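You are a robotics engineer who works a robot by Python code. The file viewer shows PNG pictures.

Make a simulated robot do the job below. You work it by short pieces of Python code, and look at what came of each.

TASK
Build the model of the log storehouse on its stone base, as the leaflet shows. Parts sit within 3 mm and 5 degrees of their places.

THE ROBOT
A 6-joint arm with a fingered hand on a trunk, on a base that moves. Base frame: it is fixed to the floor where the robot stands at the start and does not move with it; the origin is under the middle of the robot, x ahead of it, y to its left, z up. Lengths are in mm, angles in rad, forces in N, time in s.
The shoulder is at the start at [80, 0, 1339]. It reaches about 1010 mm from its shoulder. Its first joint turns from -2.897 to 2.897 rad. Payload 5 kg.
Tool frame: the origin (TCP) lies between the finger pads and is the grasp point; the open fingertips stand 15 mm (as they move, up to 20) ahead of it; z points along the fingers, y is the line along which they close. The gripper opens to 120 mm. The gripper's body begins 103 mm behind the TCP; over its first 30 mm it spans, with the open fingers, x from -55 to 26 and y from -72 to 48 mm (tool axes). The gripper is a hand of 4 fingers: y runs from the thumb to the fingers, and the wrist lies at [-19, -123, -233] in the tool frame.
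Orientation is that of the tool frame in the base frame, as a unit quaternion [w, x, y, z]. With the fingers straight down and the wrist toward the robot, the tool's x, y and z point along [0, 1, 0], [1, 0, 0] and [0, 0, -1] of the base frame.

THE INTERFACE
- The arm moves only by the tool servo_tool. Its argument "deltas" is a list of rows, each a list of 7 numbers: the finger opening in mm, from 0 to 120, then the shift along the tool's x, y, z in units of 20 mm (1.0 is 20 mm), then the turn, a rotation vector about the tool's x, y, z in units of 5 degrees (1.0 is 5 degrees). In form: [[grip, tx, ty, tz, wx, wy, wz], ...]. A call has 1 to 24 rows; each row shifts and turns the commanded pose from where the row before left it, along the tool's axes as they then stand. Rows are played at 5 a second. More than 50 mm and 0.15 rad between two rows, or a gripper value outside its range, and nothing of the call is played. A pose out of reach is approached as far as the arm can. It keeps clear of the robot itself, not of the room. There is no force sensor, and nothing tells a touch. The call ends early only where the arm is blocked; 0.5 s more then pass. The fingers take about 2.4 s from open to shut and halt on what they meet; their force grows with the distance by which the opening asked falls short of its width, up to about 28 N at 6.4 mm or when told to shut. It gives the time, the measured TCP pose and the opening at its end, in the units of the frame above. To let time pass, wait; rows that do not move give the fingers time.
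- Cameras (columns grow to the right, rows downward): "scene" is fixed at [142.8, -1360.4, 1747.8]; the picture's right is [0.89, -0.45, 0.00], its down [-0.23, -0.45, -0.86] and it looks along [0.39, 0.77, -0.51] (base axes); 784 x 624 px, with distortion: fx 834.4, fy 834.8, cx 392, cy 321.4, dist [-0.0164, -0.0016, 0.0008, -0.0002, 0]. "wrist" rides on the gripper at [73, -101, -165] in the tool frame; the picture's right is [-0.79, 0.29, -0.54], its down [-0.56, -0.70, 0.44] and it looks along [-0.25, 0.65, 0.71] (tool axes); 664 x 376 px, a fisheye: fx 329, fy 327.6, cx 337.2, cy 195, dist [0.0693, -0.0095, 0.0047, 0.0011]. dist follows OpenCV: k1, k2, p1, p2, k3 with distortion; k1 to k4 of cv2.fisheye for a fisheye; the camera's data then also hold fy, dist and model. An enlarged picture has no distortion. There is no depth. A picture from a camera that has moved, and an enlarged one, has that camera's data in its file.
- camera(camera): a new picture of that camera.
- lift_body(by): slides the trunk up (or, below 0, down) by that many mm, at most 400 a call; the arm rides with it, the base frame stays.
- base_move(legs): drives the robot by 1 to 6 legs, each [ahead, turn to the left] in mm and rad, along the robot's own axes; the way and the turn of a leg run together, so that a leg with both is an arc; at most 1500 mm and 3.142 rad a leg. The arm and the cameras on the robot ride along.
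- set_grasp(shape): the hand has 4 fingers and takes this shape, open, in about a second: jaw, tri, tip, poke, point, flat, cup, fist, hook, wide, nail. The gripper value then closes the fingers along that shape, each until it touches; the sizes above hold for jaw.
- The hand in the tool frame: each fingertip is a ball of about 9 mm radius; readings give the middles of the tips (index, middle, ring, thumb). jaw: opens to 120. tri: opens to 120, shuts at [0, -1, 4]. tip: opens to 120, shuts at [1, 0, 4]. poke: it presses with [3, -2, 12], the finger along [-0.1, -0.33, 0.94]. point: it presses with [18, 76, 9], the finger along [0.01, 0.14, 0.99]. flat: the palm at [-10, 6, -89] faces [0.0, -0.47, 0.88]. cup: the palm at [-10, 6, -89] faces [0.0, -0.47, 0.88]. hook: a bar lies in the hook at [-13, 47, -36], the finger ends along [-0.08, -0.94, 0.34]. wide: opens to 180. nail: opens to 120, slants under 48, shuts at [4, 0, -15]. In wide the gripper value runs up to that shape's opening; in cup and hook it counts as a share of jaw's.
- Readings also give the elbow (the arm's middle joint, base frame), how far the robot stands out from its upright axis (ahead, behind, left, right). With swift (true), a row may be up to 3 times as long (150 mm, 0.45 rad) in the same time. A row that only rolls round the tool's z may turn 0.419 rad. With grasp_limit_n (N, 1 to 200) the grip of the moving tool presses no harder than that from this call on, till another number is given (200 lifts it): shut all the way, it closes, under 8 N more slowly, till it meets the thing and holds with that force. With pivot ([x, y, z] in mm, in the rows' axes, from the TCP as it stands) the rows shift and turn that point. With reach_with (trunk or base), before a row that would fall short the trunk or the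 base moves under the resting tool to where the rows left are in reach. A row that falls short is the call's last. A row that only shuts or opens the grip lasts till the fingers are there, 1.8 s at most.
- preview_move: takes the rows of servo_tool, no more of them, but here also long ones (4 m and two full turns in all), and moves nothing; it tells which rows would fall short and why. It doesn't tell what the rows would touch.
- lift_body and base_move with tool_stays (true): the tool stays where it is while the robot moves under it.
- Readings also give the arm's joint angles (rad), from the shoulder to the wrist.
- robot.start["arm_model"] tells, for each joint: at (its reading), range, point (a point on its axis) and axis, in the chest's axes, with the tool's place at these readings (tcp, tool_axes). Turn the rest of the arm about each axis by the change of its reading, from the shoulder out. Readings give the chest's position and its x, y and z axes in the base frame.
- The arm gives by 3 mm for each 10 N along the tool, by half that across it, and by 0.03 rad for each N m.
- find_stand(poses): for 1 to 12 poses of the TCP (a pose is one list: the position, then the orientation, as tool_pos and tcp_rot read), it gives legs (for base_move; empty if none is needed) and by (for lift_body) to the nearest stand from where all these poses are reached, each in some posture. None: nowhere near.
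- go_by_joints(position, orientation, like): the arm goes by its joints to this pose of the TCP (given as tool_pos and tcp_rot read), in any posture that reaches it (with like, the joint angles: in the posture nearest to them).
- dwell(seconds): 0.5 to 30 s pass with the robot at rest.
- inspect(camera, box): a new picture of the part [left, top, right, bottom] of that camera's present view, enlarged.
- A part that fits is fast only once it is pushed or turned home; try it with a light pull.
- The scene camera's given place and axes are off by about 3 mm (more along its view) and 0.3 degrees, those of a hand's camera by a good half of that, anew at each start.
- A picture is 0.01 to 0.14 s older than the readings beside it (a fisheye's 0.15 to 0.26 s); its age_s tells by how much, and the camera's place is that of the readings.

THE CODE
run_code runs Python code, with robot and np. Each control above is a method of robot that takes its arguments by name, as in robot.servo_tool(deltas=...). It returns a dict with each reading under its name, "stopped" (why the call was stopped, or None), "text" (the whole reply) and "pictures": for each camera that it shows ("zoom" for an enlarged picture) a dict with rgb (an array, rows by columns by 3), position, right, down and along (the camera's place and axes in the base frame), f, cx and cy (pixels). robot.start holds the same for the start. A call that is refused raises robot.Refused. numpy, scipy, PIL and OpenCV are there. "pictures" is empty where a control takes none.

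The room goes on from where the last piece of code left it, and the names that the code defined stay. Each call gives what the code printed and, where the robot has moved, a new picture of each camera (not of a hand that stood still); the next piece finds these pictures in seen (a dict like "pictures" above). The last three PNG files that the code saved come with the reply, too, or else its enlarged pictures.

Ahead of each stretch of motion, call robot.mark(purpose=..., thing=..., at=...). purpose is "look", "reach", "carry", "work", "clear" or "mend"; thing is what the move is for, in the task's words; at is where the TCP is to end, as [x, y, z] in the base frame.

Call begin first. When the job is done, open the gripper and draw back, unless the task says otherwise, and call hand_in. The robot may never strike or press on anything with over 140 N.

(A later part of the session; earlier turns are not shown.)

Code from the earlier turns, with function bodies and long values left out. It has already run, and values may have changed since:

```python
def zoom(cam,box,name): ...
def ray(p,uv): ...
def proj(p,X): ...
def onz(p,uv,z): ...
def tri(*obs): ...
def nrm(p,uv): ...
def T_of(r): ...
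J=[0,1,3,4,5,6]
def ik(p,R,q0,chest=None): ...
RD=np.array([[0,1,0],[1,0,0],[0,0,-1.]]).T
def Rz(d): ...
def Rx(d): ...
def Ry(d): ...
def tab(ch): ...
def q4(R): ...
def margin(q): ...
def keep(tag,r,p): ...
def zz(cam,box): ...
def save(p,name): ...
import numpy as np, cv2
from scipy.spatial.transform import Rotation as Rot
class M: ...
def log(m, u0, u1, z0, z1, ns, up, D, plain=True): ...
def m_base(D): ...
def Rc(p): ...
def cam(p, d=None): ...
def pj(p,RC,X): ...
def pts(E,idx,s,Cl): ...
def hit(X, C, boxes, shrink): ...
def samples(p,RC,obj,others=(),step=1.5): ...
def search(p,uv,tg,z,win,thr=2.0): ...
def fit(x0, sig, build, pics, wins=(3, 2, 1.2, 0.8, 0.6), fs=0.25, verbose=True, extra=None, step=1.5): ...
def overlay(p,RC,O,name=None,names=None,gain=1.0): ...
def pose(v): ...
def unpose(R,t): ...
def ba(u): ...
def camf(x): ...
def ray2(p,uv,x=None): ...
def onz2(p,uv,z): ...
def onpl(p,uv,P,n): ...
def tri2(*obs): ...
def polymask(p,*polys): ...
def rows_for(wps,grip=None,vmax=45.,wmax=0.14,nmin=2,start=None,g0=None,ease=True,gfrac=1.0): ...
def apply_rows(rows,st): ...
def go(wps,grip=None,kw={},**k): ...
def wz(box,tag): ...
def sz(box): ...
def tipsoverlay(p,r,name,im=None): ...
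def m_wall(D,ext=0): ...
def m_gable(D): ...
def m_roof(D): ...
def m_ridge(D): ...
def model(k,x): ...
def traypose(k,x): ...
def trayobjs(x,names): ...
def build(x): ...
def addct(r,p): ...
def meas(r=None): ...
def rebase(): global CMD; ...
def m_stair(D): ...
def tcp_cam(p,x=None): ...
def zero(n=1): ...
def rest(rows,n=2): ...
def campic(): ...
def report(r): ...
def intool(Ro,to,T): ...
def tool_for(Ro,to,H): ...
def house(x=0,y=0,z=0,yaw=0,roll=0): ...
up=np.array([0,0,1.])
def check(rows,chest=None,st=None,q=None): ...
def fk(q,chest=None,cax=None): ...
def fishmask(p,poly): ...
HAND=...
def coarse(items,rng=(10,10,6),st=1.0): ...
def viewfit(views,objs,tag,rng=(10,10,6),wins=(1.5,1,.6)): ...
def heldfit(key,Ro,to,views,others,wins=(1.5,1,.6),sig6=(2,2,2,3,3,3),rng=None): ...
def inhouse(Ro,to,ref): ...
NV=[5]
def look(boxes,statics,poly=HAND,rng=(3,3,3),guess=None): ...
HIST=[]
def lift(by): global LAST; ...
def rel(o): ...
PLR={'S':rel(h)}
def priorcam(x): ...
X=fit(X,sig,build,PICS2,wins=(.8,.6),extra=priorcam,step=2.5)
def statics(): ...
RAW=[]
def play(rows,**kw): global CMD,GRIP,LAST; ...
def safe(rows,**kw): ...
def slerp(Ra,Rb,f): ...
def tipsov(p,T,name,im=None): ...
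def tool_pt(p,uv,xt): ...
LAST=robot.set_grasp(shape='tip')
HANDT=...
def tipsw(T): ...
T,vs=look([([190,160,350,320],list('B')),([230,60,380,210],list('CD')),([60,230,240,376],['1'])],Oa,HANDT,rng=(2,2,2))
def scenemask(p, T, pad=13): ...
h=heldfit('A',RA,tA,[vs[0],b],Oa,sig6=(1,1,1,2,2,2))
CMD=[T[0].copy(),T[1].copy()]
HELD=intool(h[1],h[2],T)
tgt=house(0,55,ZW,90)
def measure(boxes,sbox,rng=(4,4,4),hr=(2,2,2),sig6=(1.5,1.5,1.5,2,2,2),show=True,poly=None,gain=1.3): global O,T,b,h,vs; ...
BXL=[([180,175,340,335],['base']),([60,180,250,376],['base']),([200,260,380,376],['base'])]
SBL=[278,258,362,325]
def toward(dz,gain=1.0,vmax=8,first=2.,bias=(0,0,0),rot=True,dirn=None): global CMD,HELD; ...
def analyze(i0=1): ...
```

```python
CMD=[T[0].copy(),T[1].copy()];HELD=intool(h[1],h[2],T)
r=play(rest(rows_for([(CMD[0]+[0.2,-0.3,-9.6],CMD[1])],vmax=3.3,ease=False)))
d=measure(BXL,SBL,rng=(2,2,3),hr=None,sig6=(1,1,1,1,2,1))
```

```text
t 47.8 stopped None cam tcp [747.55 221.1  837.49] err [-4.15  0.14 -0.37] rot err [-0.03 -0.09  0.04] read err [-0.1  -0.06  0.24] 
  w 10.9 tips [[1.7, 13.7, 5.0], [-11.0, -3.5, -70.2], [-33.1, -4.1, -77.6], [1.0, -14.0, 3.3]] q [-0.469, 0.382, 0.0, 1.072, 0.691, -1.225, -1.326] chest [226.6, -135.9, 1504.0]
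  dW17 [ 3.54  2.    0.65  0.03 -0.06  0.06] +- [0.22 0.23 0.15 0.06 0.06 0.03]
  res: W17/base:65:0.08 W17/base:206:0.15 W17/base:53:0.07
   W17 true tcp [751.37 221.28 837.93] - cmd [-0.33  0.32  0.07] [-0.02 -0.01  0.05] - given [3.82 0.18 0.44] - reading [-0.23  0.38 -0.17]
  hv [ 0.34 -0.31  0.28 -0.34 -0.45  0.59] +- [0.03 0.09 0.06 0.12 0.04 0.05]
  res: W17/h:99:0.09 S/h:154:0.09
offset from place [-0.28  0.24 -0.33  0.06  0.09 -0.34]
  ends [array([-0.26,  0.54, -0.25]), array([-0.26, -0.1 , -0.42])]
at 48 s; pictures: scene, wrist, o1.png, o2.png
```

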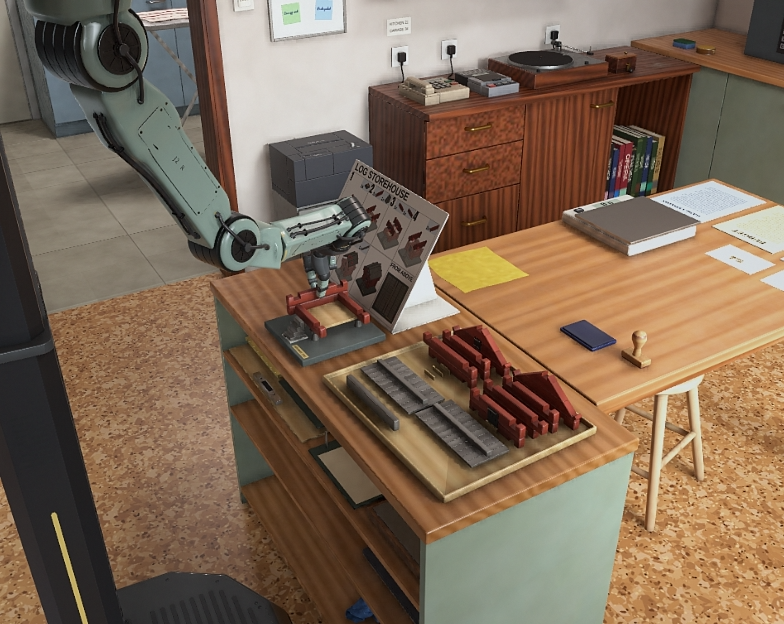

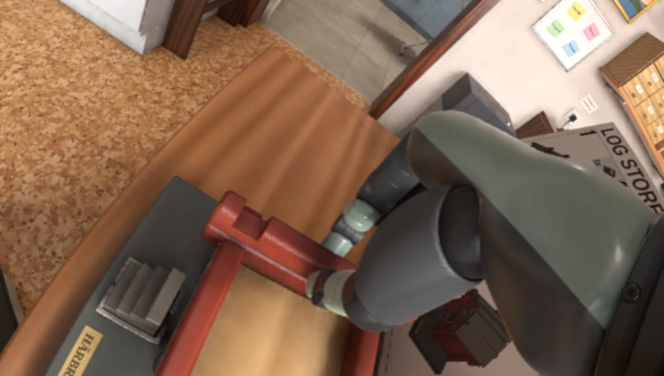

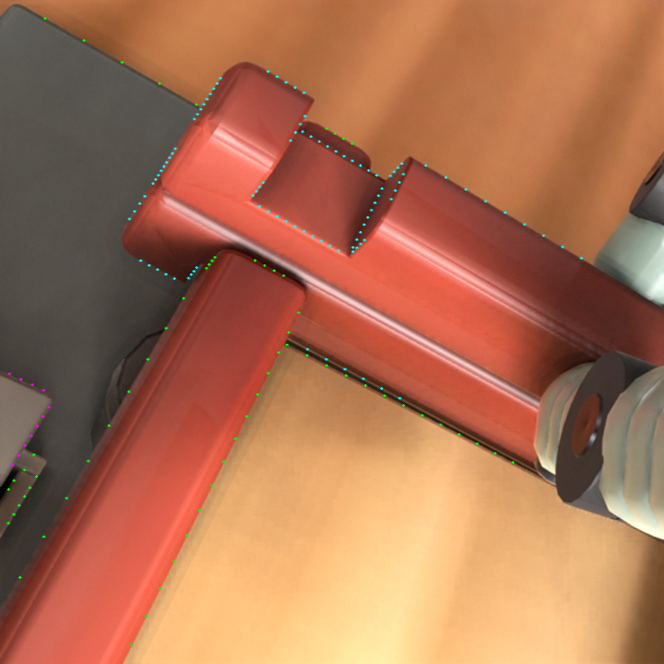

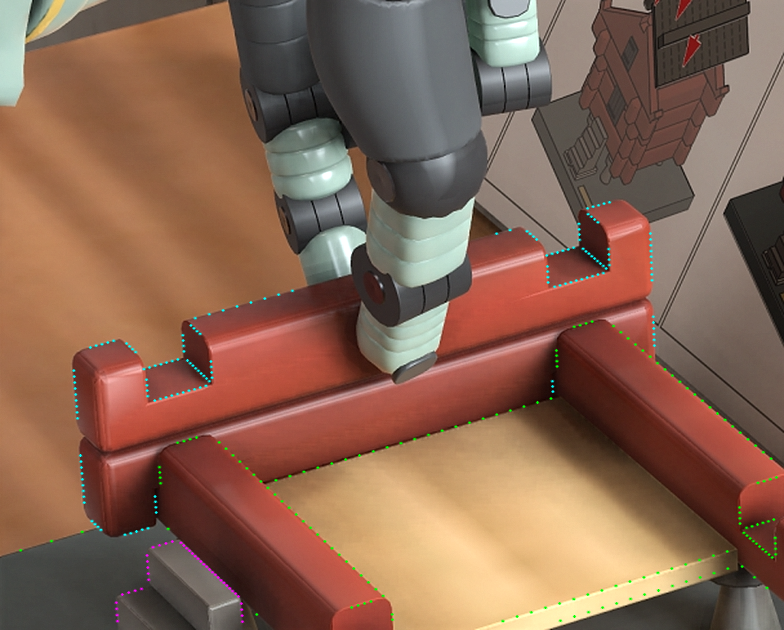

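```python
CMD=[T[0].copy(),T[1].copy()];PLR['A']=rel(h);ZW=25.9
O=statics();RC_,tC=O['C'][1:]
RG=Rz(5.25)@Ry(-2.5)@RD
gC=tC+RC_@[0.,-70.5,45.5]
play(rows_for([(CMD[0]-up*1.2,CMD[1])],nmin=1,ease=False))
robot.mark(purpose='clear',thing='side wall',at=(CMD[0]+up*35).tolist())
rows=[[25.,0,0,0,0,0,0]];rows+=rows_for([(CMD[0]+up*24,CMD[1])],vmax=13,ease=False,g0=25.)
play(rows)
robot.mark(purpose='reach',thing='side wall',at=gC.tolist())
rows=rows_for([(CMD[0]+[8,-25,14],slerp(CMD[1],RG,.08)),(gC+[-18,22,52],slerp(CMD[1],RG,.94)),(gC+up*26,RG)],22.,gfrac=.5)
r=safe(rest(rows))
BXC=[([180,130,340,290],list('CD')),([100,110,260,270],list('BC')),([60,230,240,376],['1'])]
O=statics()
T,vs=look(BXC,O,HANDT,rng=(6,6,4))
b=sz([435,320,505,376]);cf=camf(X)
tipsov(b,T,'o1.png');tipsov(vs[0],T,'o3.png',overlay(vs[0],cf(vs[0]),O))
print('tips in wall frame',(tipsw(T)-tC)@RC_)
```

```text
t 48.1 stopped None cam tcp [747.58 221.08 837.38] err [-3.8  -0.2   0.65] rot err [-0.01 -0.09 -0.02] read err [ 0.23 -0.38  1.27] 
  w 10.9 tips [[1.7, 13.7, 5.0], [-11.0, -3.5, -70.2], [-33.1, -4.1, -77.6], [1.0, -14.0, 3.3]] q [-0.469, 0.382, 0.0, 1.072, 0.691, -1.225, -1.326] chest [226.6, -135.9, 1504.0]
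t 50.0 stopped None cam tcp [747.27 220.67 859.63] err [-4.1  -0.61 -1.11] rot err [ 0.05 -0.1  -0.  ] read err [-0.87  0.42 -1.03] 
  w 24.7 tips [[0.9, 22.0, 5.2], [-10.7, -4.3, -55.8], [-33.7, -8.1, -66.0], [0.5, -23.7, 3.4]] q [-0.469, 0.365, 0.0, 1.164, 0.677, -1.283, -1.276] chest [226.9, -135.8, 1504.0]
15 rows, margins [0.72, 0.74, 0.78, 0.81, 0.85, 0.9, 0.94, 0.95, 0.91, 0.86, 0.79, 0.66, 0.6, 0.6, 0.6]
t 53.4 stopped None cam tcp [ 964.67 -160.56  828.4 ] err [1.24 5.35 1.  ] rot err [-0.18 -0.45 -0.15] read err [1.97 2.31 2.3 ] 
  w 22.3 tips [[1.5, 19.5, 4.2], [-11.2, -4.1, -54.4], [-33.7, -8.1, -66.0], [0.0, -22.8, 4.0]] q [0.079, 0.417, 0.0, 1.0, 0.185, -0.738, -0.293] chest [227.1, -135.8, 1504.0]
  dW18 [ 4.7   1.55 -0.68  0.31  0.13  0.06] +- [0.17 0.22 0.1  0.05 0.04 0.03]
  res: W18/C:97:0.05 W18/D:173:0.15 W18/B:43:0.08 W18/C:140:0.09 W18/1:2:0.18
   W18 true tcp [ 965.75 -164.64  831.33] - cmd [2.32 1.26 3.93] [-0.12 -0.77 -0.08] - given [ 1.09 -4.08  2.93] - reading [ 0.35 -1.04  1.63]
tips in wall frame [[ 22.14 -68.    72.34]
 [-20.11 -69.43  70.15]]
at 53 s; pictures: scene, wrist, o1.png, o3.png
```

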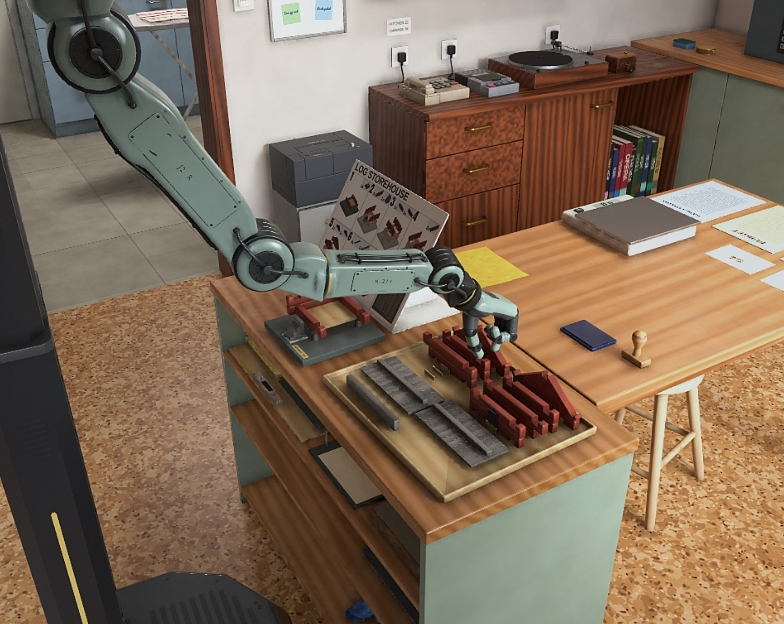

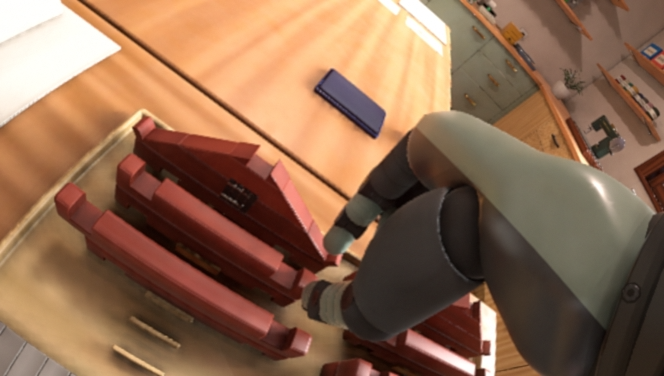

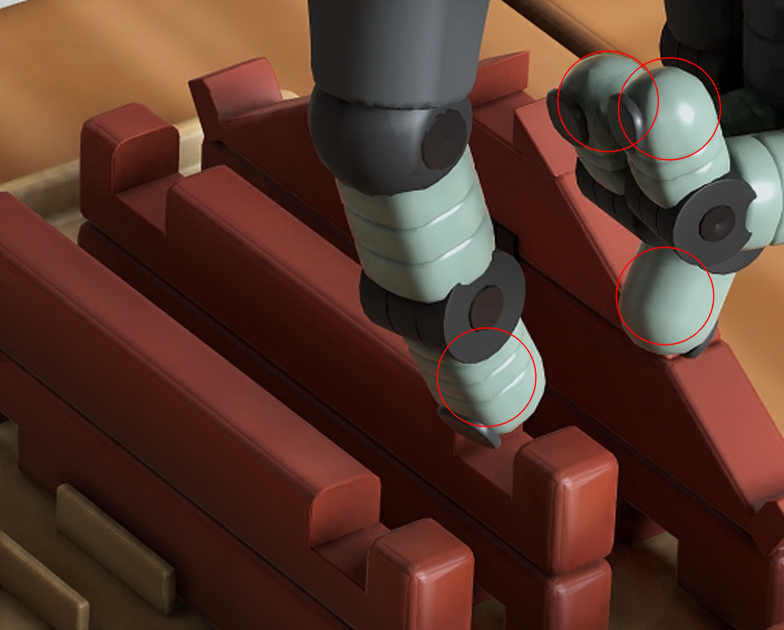

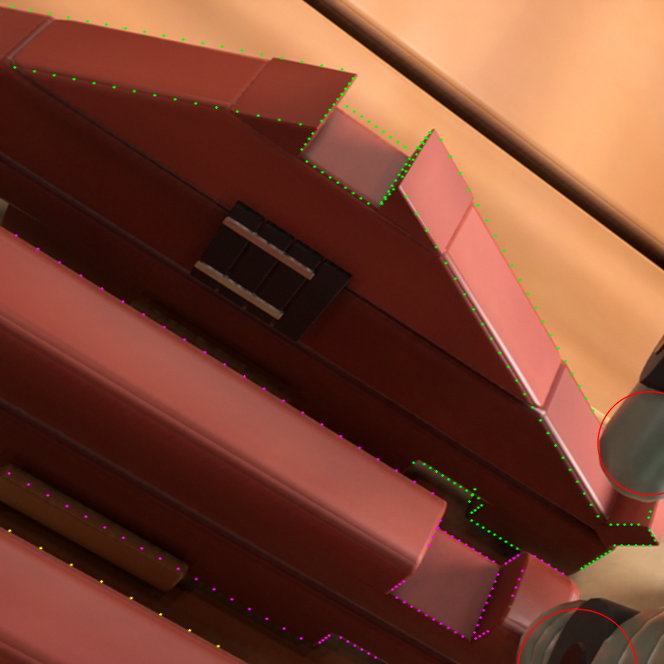

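```python
CMD=[T[0]-up*1.8,T[1].copy()]
mid=tipsw(CMD).mean(0);want=tC+RC_@[0.6,-69.,40.5]
play(rows_for([(CMD[0]+(want-mid)*[1,1,0]-up*8,CMD[1]),(CMD[0]+want-mid,CMD[1])],vmax=12))
robot.mark(purpose='work',thing='side wall',at=(CMD[0]-RC_[:,1]*47).tolist())
play([[0.,0,0,0,0,0,0]],grasp_limit_n=10)
r=play(rest(rows_for([(CMD[0]+RC_@[-0.3,-47,0.3],CMD[1])],vmax=13)))
Oa={k:v for k,v in statics().items() if k!='C'}
O=dict(Oa);O['C']=(model('C',X),RC_,tC+RC_@[0,-47,0])
b=sz([440,325,520,395]);cf=camf(X);scenemask(b,CMD)
h=heldfit('C',*O['C'][1:],[b],Oa,sig6=(2,2,.2,.2,1,2),rng=(2,3,0));O['C']=h
print('slid',RC_.T@(h[2]-tC))
tipsov(b,CMD,'o1.png',overlay(b,cf(b),O))
```

```text
t 54.7 stopped None cam tcp [ 963.31 -166.54  802.15] err [-2.06 -1.57  1.56] rot err [-0.11  0.17 -0.05] read err [-2.07 -0.14  1.31] 
  w 22.3 tips [[1.5, 19.5, 4.2], [-11.2, -4.1, -54.4], [-33.7, -8.1, -66.0], [0.0, -22.8, 4.0]] q [0.084, 0.443, 0.0, 0.869, 0.215, -0.639, -0.333] chest [226.9, -135.8, 1504.0]
t 56.0 stopped None cam tcp [ 963.16 -166.59  802.2 ] err [-2.21 -1.63  1.62] rot err [-0.11  0.15 -0.07] read err [-2.27 -0.14  1.31] 
  w 12.1 tips [[1.7, 13.9, 4.4], [-11.2, -4.0, -61.7], [-32.9, -7.4, -70.8], [-0.3, -15.7, 3.3]] q [0.084, 0.443, 0.0, 0.871, 0.215, -0.639, -0.332] chest [226.8, -135.8, 1504.0]
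t 57.8 stopped None cam tcp [ 967.75 -211.29  801.  ] err [-1.64  0.5   0.12] rot err [-0.06  0.27 -0.04] read err [-1.98 -0.11  1.01] 
  w 12.2 tips [[1.7, 13.9, 4.4], [-10.8, -2.3, -68.5], [-33.3, -5.6, -77.6], [-0.3, -15.7, 3.3]] q [0.168, 0.487, 0.0, 0.796, 0.309, -0.628, -0.476] chest [226.7, -135.8, 1504.0]
  hv [ 0.88 -0.05  0.02 -0.   -0.79  0.41] +- [0.27 0.27 0.2  0.07 0.32 0.08]
  res: S/h:72:0.05
slid [ -0.48 -45.5    0.02]
at 58 s; pictures: scene, wrist, o1.png
```

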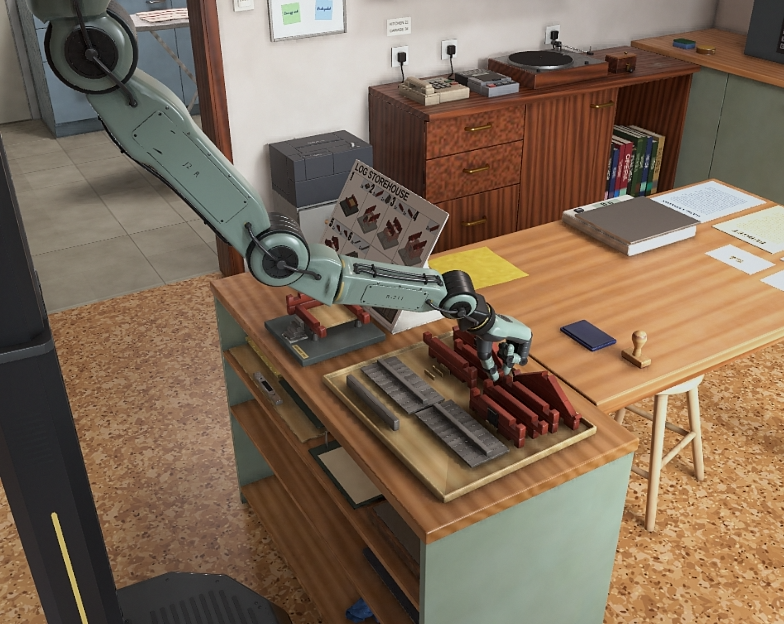

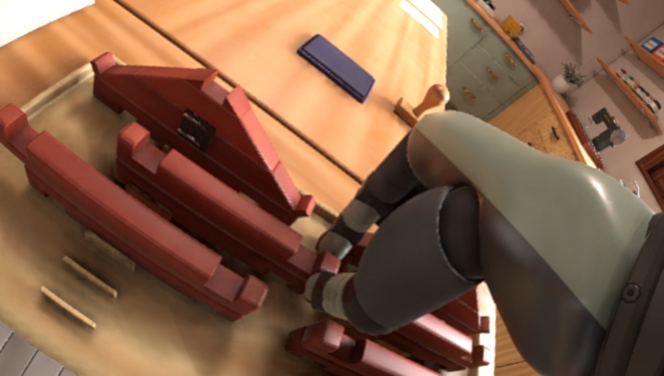

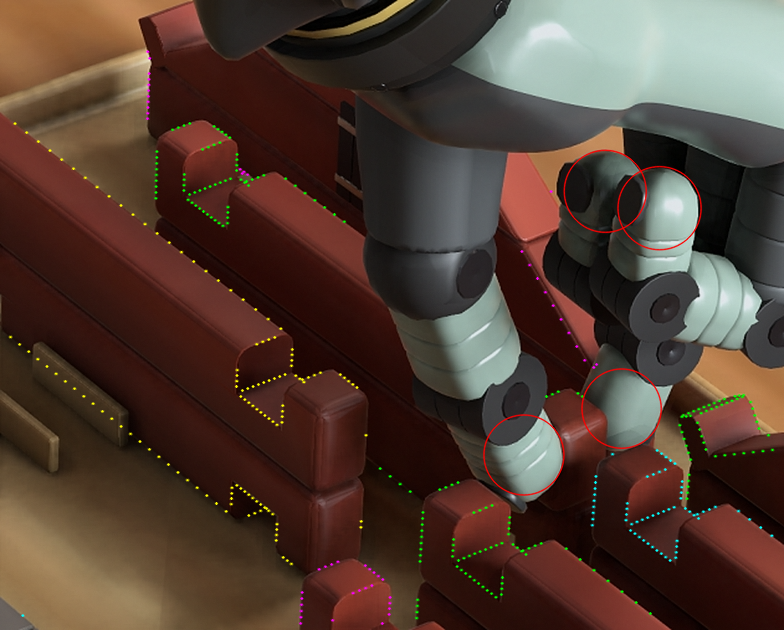

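```python
robot.mark(purpose='reach',thing='side wall',at=(CMD[0]+RC_[:,1]*54).tolist())
rows=[[20.5,0,0,0,0,0,0]]+rows_for([(CMD[0]+RC_@[1.0,54,0.],CMD[1])],vmax=16,g0=20.5)
play(rows)
r=play([[0.,0,0,0,0,0,0]],grasp_limit_n=20)
def look(boxes,statics,poly=HAND,rng=(3,3,3),guess=None,rs=0.03):
    tag='W%d'%NV[0];NV[0]+=1;views=[]
    for bx,ks in boxes:
        p=wz(bx,tag);fishmask(p,poly);views.append((p,ks))
    X['d'+tag]=np.zeros(6);cf=camf(X);vs=[v for v in views if v[1]]
    T0=tcp_cam(views[0][0]);g=(np.array(LAST['tool_pos']) if guess is None else guess)-T0[0]
    X['d'+tag][:3]=cf(views[0][0])[0]@g;cf=camf(X)
    sh=coarse([(p,cf(p),statics[k],[statics[j] for j in statics if j!=k]) for p,ks in vs for k in ks],rng)
    X['d'+tag][:3]=cf(views[0][0])[0]@(g-sh)
    y=fit(X,{'d'+tag:[2,2,2,rs,rs,rs]},lambda x:(statics,camf(x)),vs,wins=(1.5,1,.6));X['d'+tag]=y['d'+tag]
    T=tcp_cam(views[0][0])
    print('  ',tag,'true tcp',T[0],'- cmd',T[0]-CMD[0],np.degrees(Rot.from_matrix(T[1]@CMD[1].T).as_rotvec()),'- given',T[0]-T0[0],'- reading',T[0]-LAST['tool_pos'])
    HIST.append((tag,vs,dict(statics),LAST,[CMD[0].copy(),CMD[1].copy()]))
    return T,[v[0] for v in views]
KEY='C';HELD=intool(h[1],h[2],CMD);tgt=(h[1],h[2])
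d=measure([([170,150,340,320],list('BD')),([60,110,260,310],list('B')),([130,70,300,240],list('D'))],[430,325,510,395],rng=(3,3,3))
print('tips in wall frame',(tipsw(T)-h[2])@h[1])
```

```text
t 60.3 stopped None cam tcp [ 964.48 -158.66  800.37] err [-0.94 -0.73 -0.52] rot err [-0.08  0.15  0.04] read err [-0.52 -1.27  0.31] 
  w 19.2 tips [[1.0, 19.3, 5.7], [-12.3, -3.9, -56.5], [-32.9, -8.3, -65.9], [-0.1, -19.8, 3.0]] q [0.072, 0.445, 0.0, 0.864, 0.202, -0.63, -0.312] chest [226.7, -135.9, 1504.0]
t 61.6 stopped None cam tcp [ 964.87 -158.59  800.07] err [-0.56 -0.66 -0.82] rot err [-0.06  0.13 -0.  ] read err [-0.22 -1.17  0.01] 
  w 11.6 tips [[1.6, 12.6, 5.4], [-11.9, -3.4, -63.5], [-33.1, -8.4, -73.1], [0.3, -14.9, 3.4]] q [0.072, 0.445, 0.0, 0.862, 0.202, -0.628, -0.312] chest [227.0, -135.8, 1504.0]
  dW19 [ 1.01  0.17  0.38  0.02 -0.03  0.03] +- [0.09 0.08 0.06 0.02 0.02 0.02]
  res: W19/B:40:0.03 W19/D:59:0.17 W19/B:137:0.09 W19/D:149:0.14
   W19 true tcp [ 965.37 -159.39  800.24] - cmd [-0.06 -1.46 -0.64] [-0.01  0.14  0.  ] - given [ 0.5  -0.8   0.17] - reading [ 0.17 -0.29 -0.66]
  hv [-0.16 -0.2   0.54 -0.6   1.85  1.22] +- [0.07 0.03 0.05 0.04 0.11 0.03]
  res: W19/h:126:0.07 S/h:102:0.07
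offset from place [ 0.7   0.28  0.41 -0.45  2.02  1.22]
  ends [array([-0.06,  0.33,  0.04]), array([2.3 , 0.41, 0.78])]
tips in wall frame [[ 13.82 -18.13  39.38]
 [-13.78 -18.6   39.27]]
at 62 s; pictures: scene, wrist, o1.png, o2.png
```

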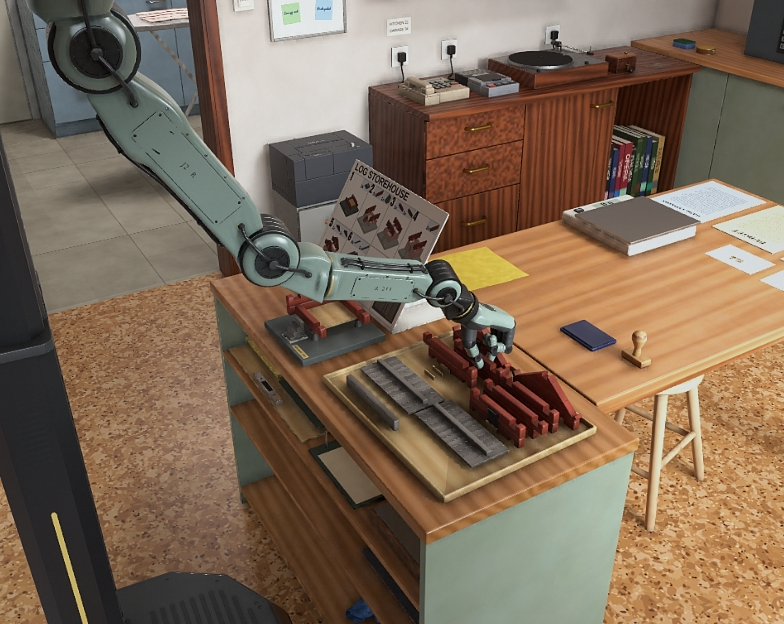

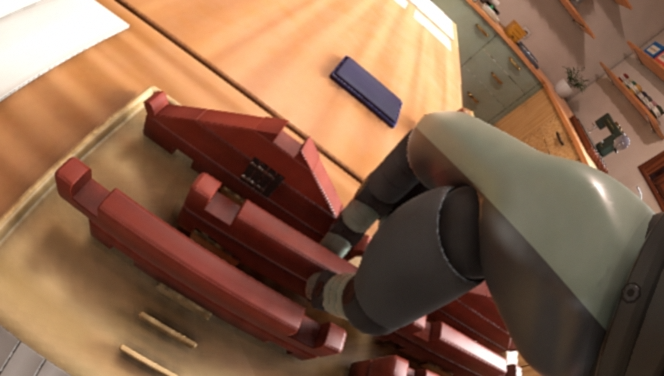

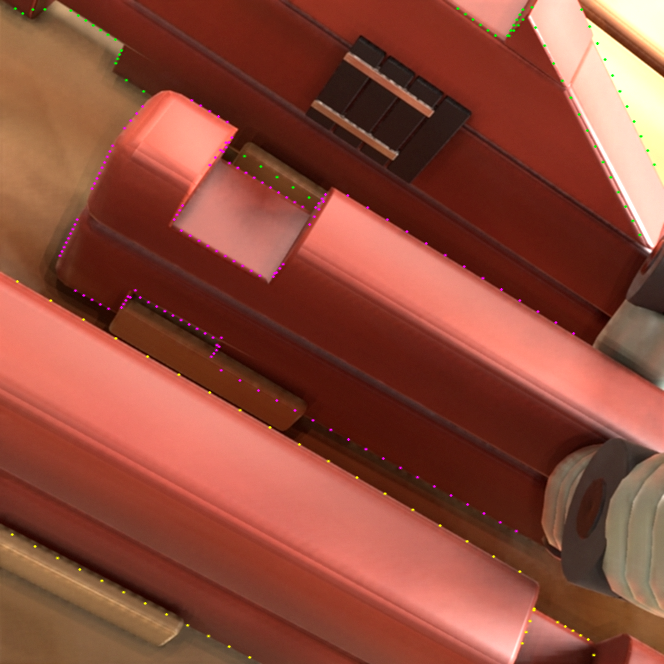

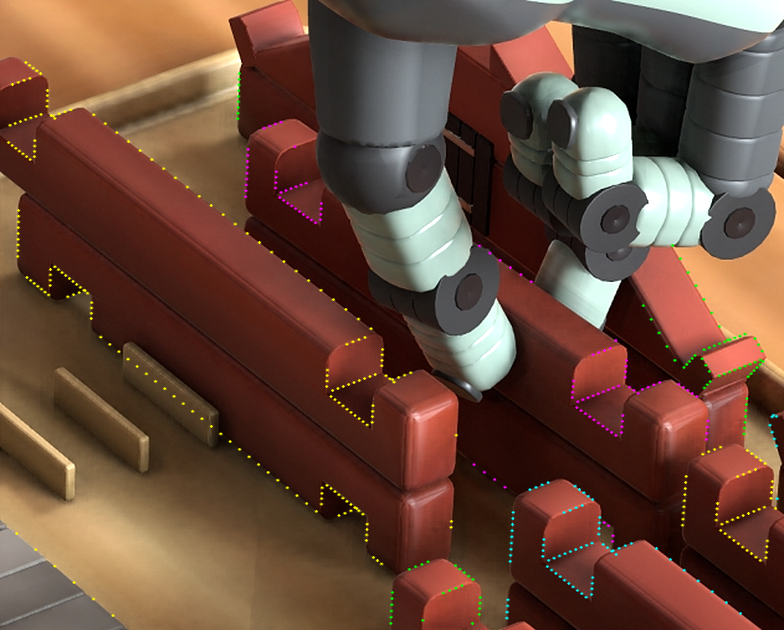

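```python
CMD=[T[0].copy(),T[1].copy()];HELD=intool(h[1],h[2],T)
tgt=house(0,-55,ZW,90);Tp=tool_for(*tgt,HELD);print(Tp[0])
rows=rows_for([(CMD[0]+up*22,CMD[1])],vmax=11,ease=False)
rows+=rows_for([(CMD[0]+[0,0,64],CMD[1]),(CMD[0]+[-30,18,82],slerp(CMD[1],Tp[1],.06)),(Tp[0]+[10,-35,48],slerp(CMD[1],Tp[1],.92)),(Tp[0]+up*41,Tp[1]),(Tp[0]+up*30,Tp[1])],start=apply_rows(rows,CMD),vmax=34,wmax=.125)
robot.mark(purpose='carry',thing='side wall',at=Tp[0].tolist())
r=safe(rest(rows))
BXR=[([150,160,330,340],['base']),([60,120,250,310],['base']),([150,60,350,260],['base','A'])];SBR=[295,285,379,352]
d=measure(BXR,SBR,hr=(3,3,3))
```

```text
[778.25 113.62 837.49]
20 rows, margins [0.52, 0.57, 0.66, 0.8, 0.94, 0.97, 0.97, 0.92, 0.87, 0.82, 0.77, 0.71, 0.66, 0.61, 0.56, 0.54, 0.54, 0.56, 0.56, 0.56]
t 65.8 stopped None cam tcp [775.19 113.87 869.62] err [-3.06  0.25  2.13] rot err [0.16 0.49 0.07] read err [-0.95  1.98  2.31] 
  w 12.1 tips [[1.9, 12.7, 4.6], [-11.0, -3.4, -69.3], [-33.2, -5.3, -77.0], [-0.7, -16.3, 2.6]] q [-0.25, 0.344, 0.0, 1.22, 0.716, -1.463, -1.438] chest [226.9, -135.7, 1504.0]
  dW20 [ 1.1   1.25  0.78  0.01 -0.03 -0.02] +- [0.11 0.12 0.09 0.02 0.02 0.02]
  res: W20/base:193:0.12 W20/base:219:0.12 W20/base:170:0.15 W20/A:95:0.06
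   W20 true tcp [776.87 113.95 869.04] - cmd [-1.37  0.33  1.56] [0.14 0.49 0.1 ] - given [ 1.68  0.07 -0.57] - reading [-0.43 -1.65 -0.76]
  hv [ 0.34  0.45  1.15  0.66 -0.79  1.12] +- [0.03 0.07 0.05 0.12 0.04 0.04]
  res: W20/h:126:0.15 S/h:221:0.13
offset from place [-0.88  0.42 31.37  0.78 -0.36  1.22]
  ends [array([-0.94, -0.91, 31.01]), array([-0.96,  1.43, 31.72])]
at 66 s; pictures: scene, wrist, o1.png, o2.png
```

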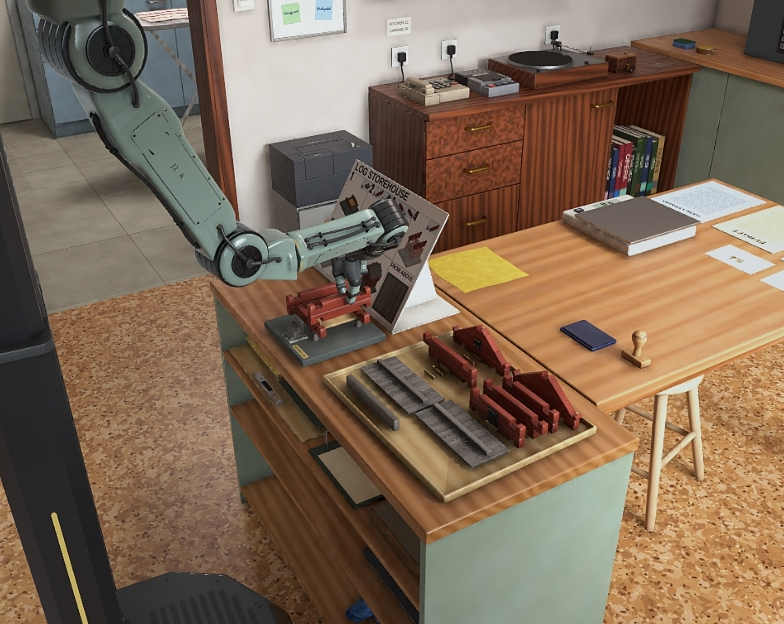

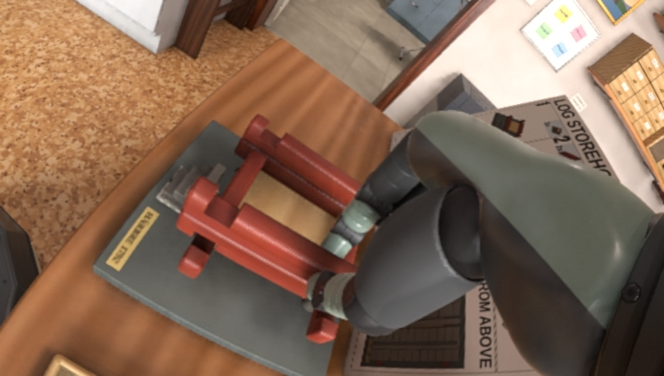

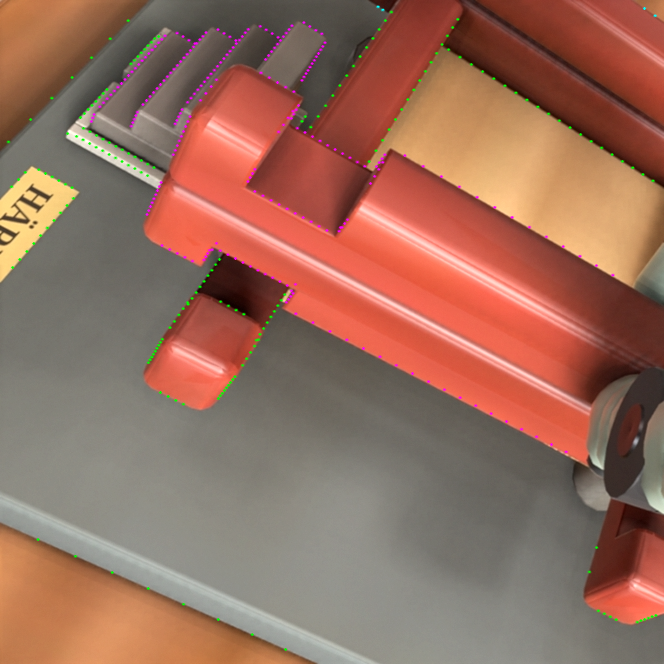

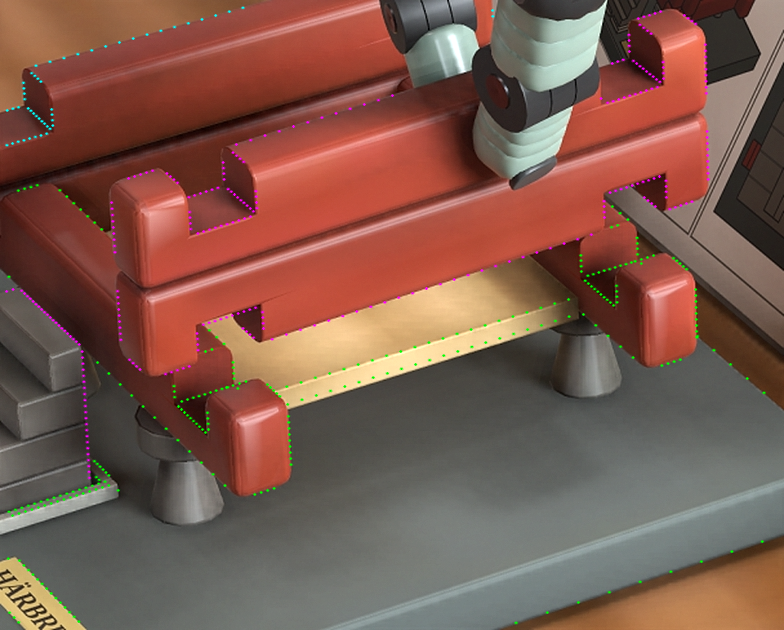

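```python
toward(15.,vmax=6)
d=measure(BXR,SBR,rng=(2,2,2),hr=None,sig6=(1,1,1,1,1,1))
```

```text
t 67.1 stopped None cam tcp [774.26 114.82 851.64] err [-3.79  1.01 -0.91] rot err [-0.01  0.15  0.16] read err [-0.66  0.79 -0.64] 
  w 12.1 tips [[1.9, 12.7, 4.6], [-11.0, -3.4, -69.3], [-33.2, -5.3, -77.0], [-0.7, -16.3, 2.6]] q [-0.255, 0.351, 0.0, 1.162, 0.705, -1.421, -1.447] chest [227.0, -135.6, 1504.0]
  dW21 [ 2.87  2.57  0.05 -0.01 -0.07 -0.01] +- [0.1  0.11 0.09 0.02 0.02 0.02]
  res: W21/base:176:0.11 W21/base:218:0.13 W21/base:182:0.14 W21/A:91:0.07
   W21 true tcp [777.85 113.9  851.75] - cmd [-0.21  0.09 -0.8 ] [-0.06  0.18  0.19] - given [ 3.59 -0.92  0.11] - reading [ 0.45 -0.7  -0.15]
  hv [ 0.08 -0.13  0.12 -0.12 -0.09  0.18] +- [0.03 0.07 0.05 0.12 0.04 0.04]
  res: W21/h:123:0.16 S/h:206:0.17
offset from place [-0.26 -0.13 14.38 -0.17  0.1   0.37]
  ends [array([-0.24, -0.45, 14.48]), array([-0.24,  0.26, 14.29])]
at 67 s; pictures: scene, wrist, o1.png, o2.png
```

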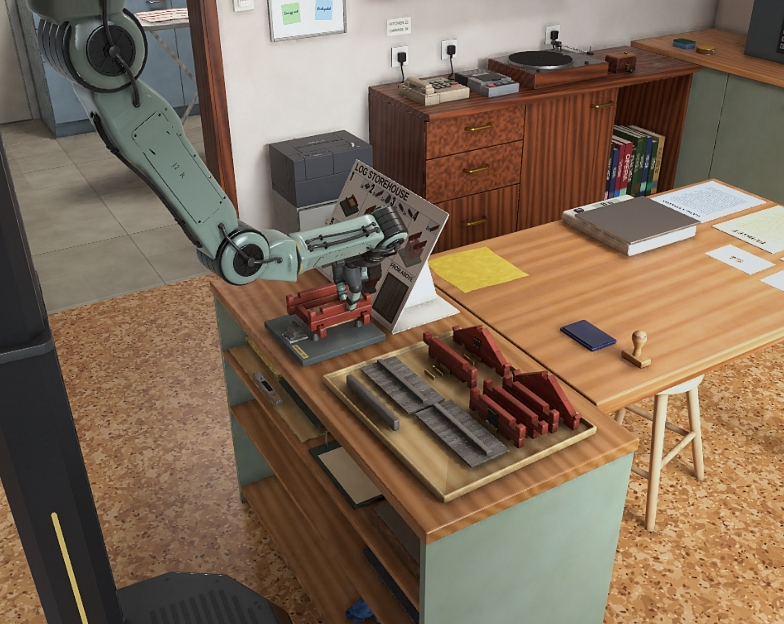

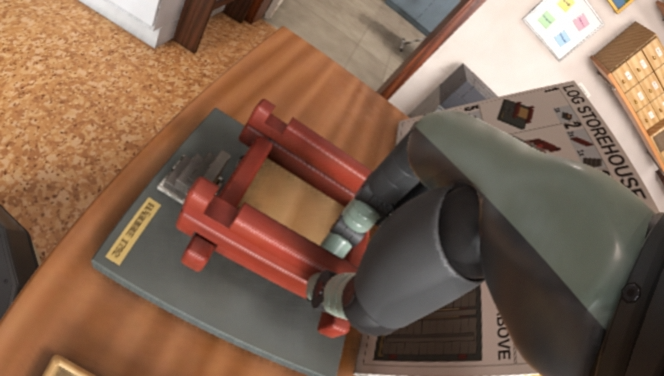

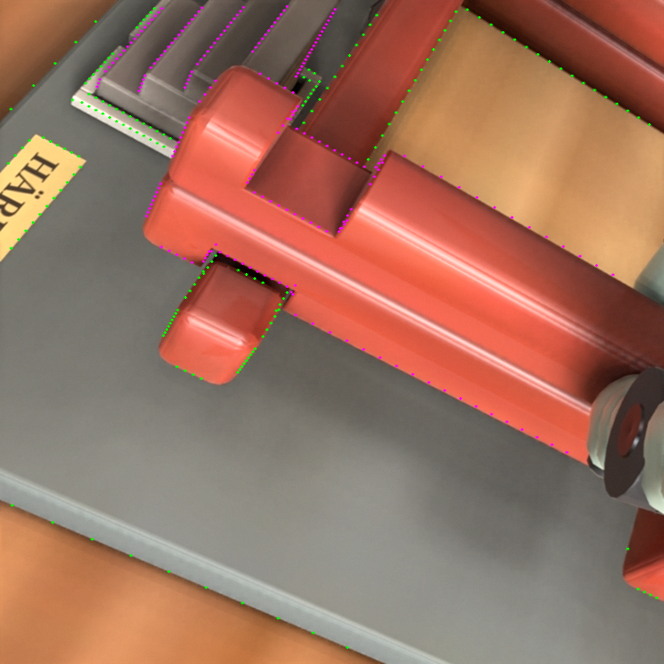

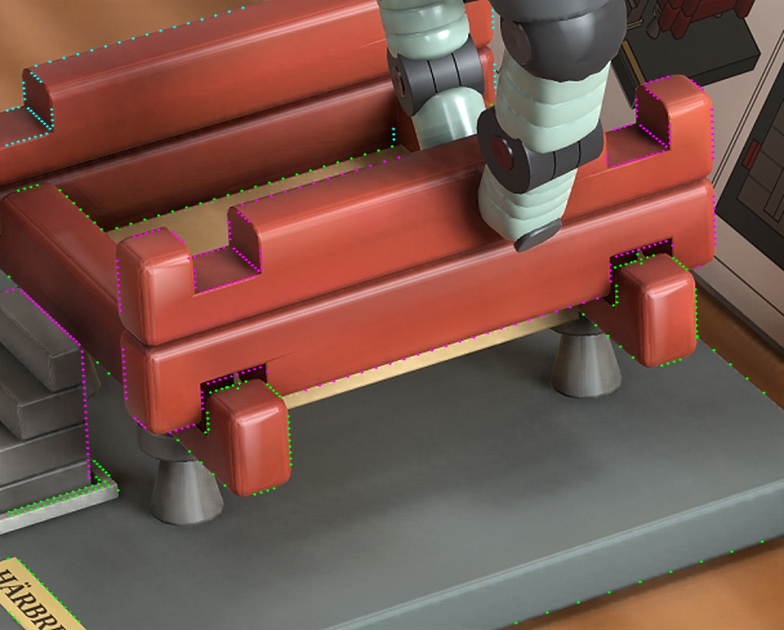

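```python
def ends_z(): return [float((h[2]+h[1]@[0,u,12]-tgt[1]-tgt[0]@[0,u,12])[2]) for u in (55,-55)]
def seat(BX,SB,**k):
    global CMD,HELD
    toward(8.8,vmax=2.8,first=1.5,rot=False,**k)
    d=measure(BX,SB,rng=(2,2,3),hr=None,sig6=(1,1,1.5,1,2,1))
    if max(ends_z())<10.5:
        CMD=[T[0].copy(),T[1].copy()];HELD=intool(h[1],h[2],T)
        play(rest(rows_for([(CMD[0]-up*(d[2]+.9),CMD[1])],vmax=3.4,ease=False)))
        d=measure(BX,SB,rng=(2,2,3),hr=None,sig6=(1,1,1.5,1,2,1))
    return d
d=seat(BXR,SBR)
```

```text
t 68.3 stopped None cam tcp [776.37 113.42 847.89] err [-1.73 -0.63  1.73] rot err [-0.12 -0.12  0.03] read err [-1.   -0.35  1.14] 
  w 12.0 tips [[2.8, 13.0, 4.9], [-11.0, -3.4, -69.3], [-33.2, -5.3, -77.0], [-0.7, -16.3, 2.6]] q [-0.255, 0.354, 0.0, 1.143, 0.707, -1.407, -1.457] chest [226.8, -135.8, 1504.0]
  dW22 [ 1.06  0.75  0.96 -0.01 -0.02  0.06] +- [0.09 0.11 0.09 0.02 0.02 0.02]
  res: W22/base:169:0.11 W22/base:218:0.11 W22/base:190:0.15 W22/A:90:0.05
   W22 true tcp [777.78 113.84 847.37] - cmd [-0.33 -0.21  1.2 ] [-0.13 -0.07 -0.01] - given [ 1.41  0.42 -0.53] - reading [0.68 0.14 0.07]
  hv [-0.03 -0.08 -0.31 -0.1   0.05  0.03] +- [0.03 0.08 0.05 0.12 0.04 0.04]
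  res: W22/h:118:0.12 S/h:181:0.10
offset from place [-0.33 -0.36  9.68 -0.4   0.1   0.39]
  ends [array([-0.31, -0.65,  9.78]), array([-0.31,  0.11,  9.58])]
t 69.6 stopped None cam tcp [776.39 113.95 835.93] err [-1.39  0.11 -0.85] rot err [ 0.09 -0.02 -0.07] read err [ 0.72 -0.04  0.02] 
  w 12.1 tips [[2.8, 13.0, 4.9], [-11.5, -2.9, -69.8], [-33.4, -4.7, -78.6], [1.3, -14.8, 2.3]] q [-0.253, 0.361, 0.0, 1.103, 0.71, -1.382, -1.48] chest [226.8, -135.7, 1504.0]
  dW23 [ 2.29  0.74 -0.96  0.02 -0.05  0.01] +- [0.1  0.12 0.08 0.02 0.02 0.02]
  res: W23/base:162:0.11 W23/base:222:0.10 W23/base:204:0.16 W23/A:88:0.05
   W23 true tcp [778.25 113.42 837.38] - cmd [ 0.48 -0.42  0.6 ] [ 0.08  0.02 -0.04] - given [ 1.87 -0.52  1.45] - reading [-0.25 -0.38  0.58]
  hv [-0.73  0.11  0.19  0.04 -0.15 -0.35] +- [0.03 0.08 0.05 0.12 0.04 0.05]
  res: W23/h:111:0.11 S/h:176:0.10
offset from place [-0.63 -0.57 -0.11 -0.3  -0.03  0.  ]
  ends [array([-0.63, -0.51, -0.14]), array([-0.63, -0.5 , -0.08])]
at 70 s; pictures: scene, wrist, o1.png, o2.png
```

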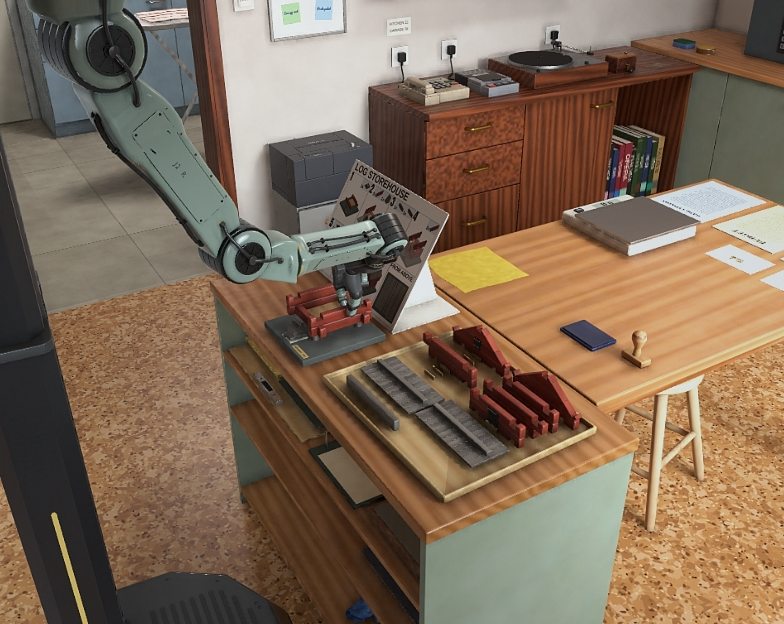

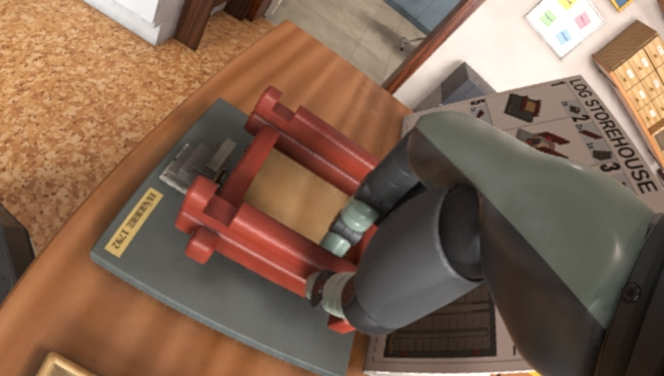

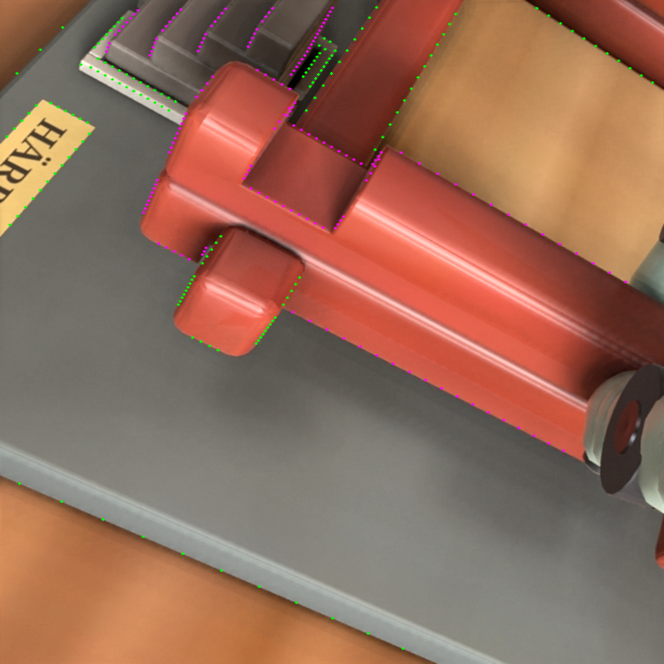

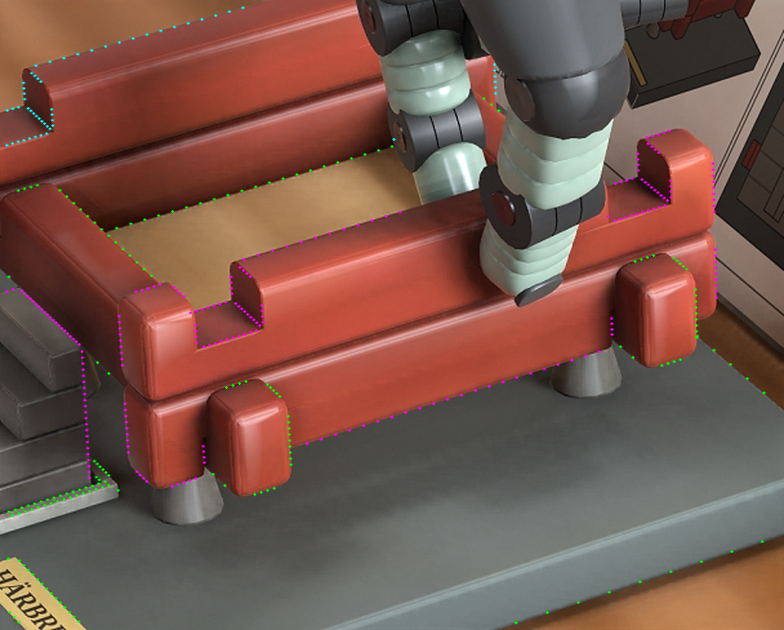

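```python
CMD=[T[0].copy(),T[1].copy()];PLR['C']=rel(h)
def release(thing,w=24.,rise=24,dirn=None):
    n=up if dirn is None else dirn
    robot.mark(purpose='clear',thing=thing,at=(CMD[0]+n*rise).tolist())
    return [[w,0,0,0,0,0,0]]+rows_for([(CMD[0]+n*rise,CMD[1])],vmax=13,ease=False,g0=w)
O=statics();RG_,tG=O['G'][1:]
RG=Rz(5.25)@Ry(-2.5)@RD
gG=tG+RG_@[0.,68.,45.5]
play(release('side wall'))
robot.mark(purpose='reach',thing='back wall',at=gG.tolist())
rows=rows_for([(CMD[0]+[8,-25,20],slerp(CMD[1],RG,.08)),(gG+up*96,RG)],22.,gfrac=.5)
r=safe(rows)
lift(-70)
LAST=robot.dwell(seconds=0.5)
BXG=[([180,130,360,310],list('FGH')),([280,100,420,240],list('H')),([60,110,260,310],list('BD'))]
T,vs=look(BXG,O,HANDT,rng=(4,4,4))
b=sz([465,340,545,404]);cf=camf(X)
tipsov(b,T,'o1.png');tipsov(vs[0],T,'o3.png',overlay(vs[0],cf(vs[0]),O))
print('tips in wall frame',(tipsw(T)-tG)@RG_)
```

```text
t 71.5 stopped None cam tcp [774.71 114.71 860.04] err [-3.55  1.29 -1.34] rot err [-0.04 -0.06 -0.01] read err [-1.65  0.98 -1.58] 
  w 23.4 tips [[1.0, 21.8, 5.2], [-10.6, -5.8, -57.1], [-32.4, -8.3, -65.9], [0.2, -22.5, 3.0]] q [-0.257, 0.346, 0.0, 1.197, 0.702, -1.44, -1.428] chest [226.9, -135.7, 1504.0]
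13 rows, margins [0.56, 0.58, 0.62, 0.66, 0.7, 0.75, 0.8, 0.85, 0.9, 0.89, 0.84, 0.8, 0.78]
t 74.7 stopped None cam tcp [ 969.03 -235.6   896.83] err [-0.94  1.34 -0.56] rot err [-0.29 -0.26 -0.06] read err [-1.57  0.83  1.3 ] 
  w 22.1 tips [[0.9, 19.6, 4.0], [-11.0, -5.4, -56.1], [-32.4, -8.3, -65.9], [0.2, -22.5, 3.0]] q [0.209, 0.431, 0.0, 1.18, 0.248, -0.96, -0.403] chest [226.7, -136.0, 1504.0]
t 76.1 stopped None cam tcp [ 970.08 -234.79  827.42] err [0.1  2.14 0.02] rot err [-0.49 -0.2  -0.14] read err [-0.47  1.93  1.  ] 
  w 22.1 tips [[0.9, 19.6, 4.0], [-11.0, -5.4, -56.1], [-32.4, -8.3, -65.9], [0.2, -22.5, 3.0]] q [0.208, 0.433, 0.0, 1.178, 0.246, -0.96, -0.403] chest [226.1, -135.9, 1434.0]
  dW24 [ 1.74  0.96 -0.37  0.07 -0.04 -0.01] +- [0.1  0.11 0.07 0.02 0.02 0.02]
  res: W24/F:13:0.15 W24/G:41:0.19 W24/H:94:0.15 W24/H:54:0.22 W24/B:138:0.15 W24/D:188:0.18
   W24 true tcp [ 970.   -236.35  828.35] - cmd [0.03 0.59 0.95] [-0.44 -0.2  -0.06] - given [-0.13 -1.61  0.78] - reading [ 0.5  -1.25 -0.15]
tips in wall frame [[ 19.85  69.42  69.36]
 [-22.25  68.79  68.41]]
at 77 s; pictures: scene, wrist, o1.png, o3.png
```

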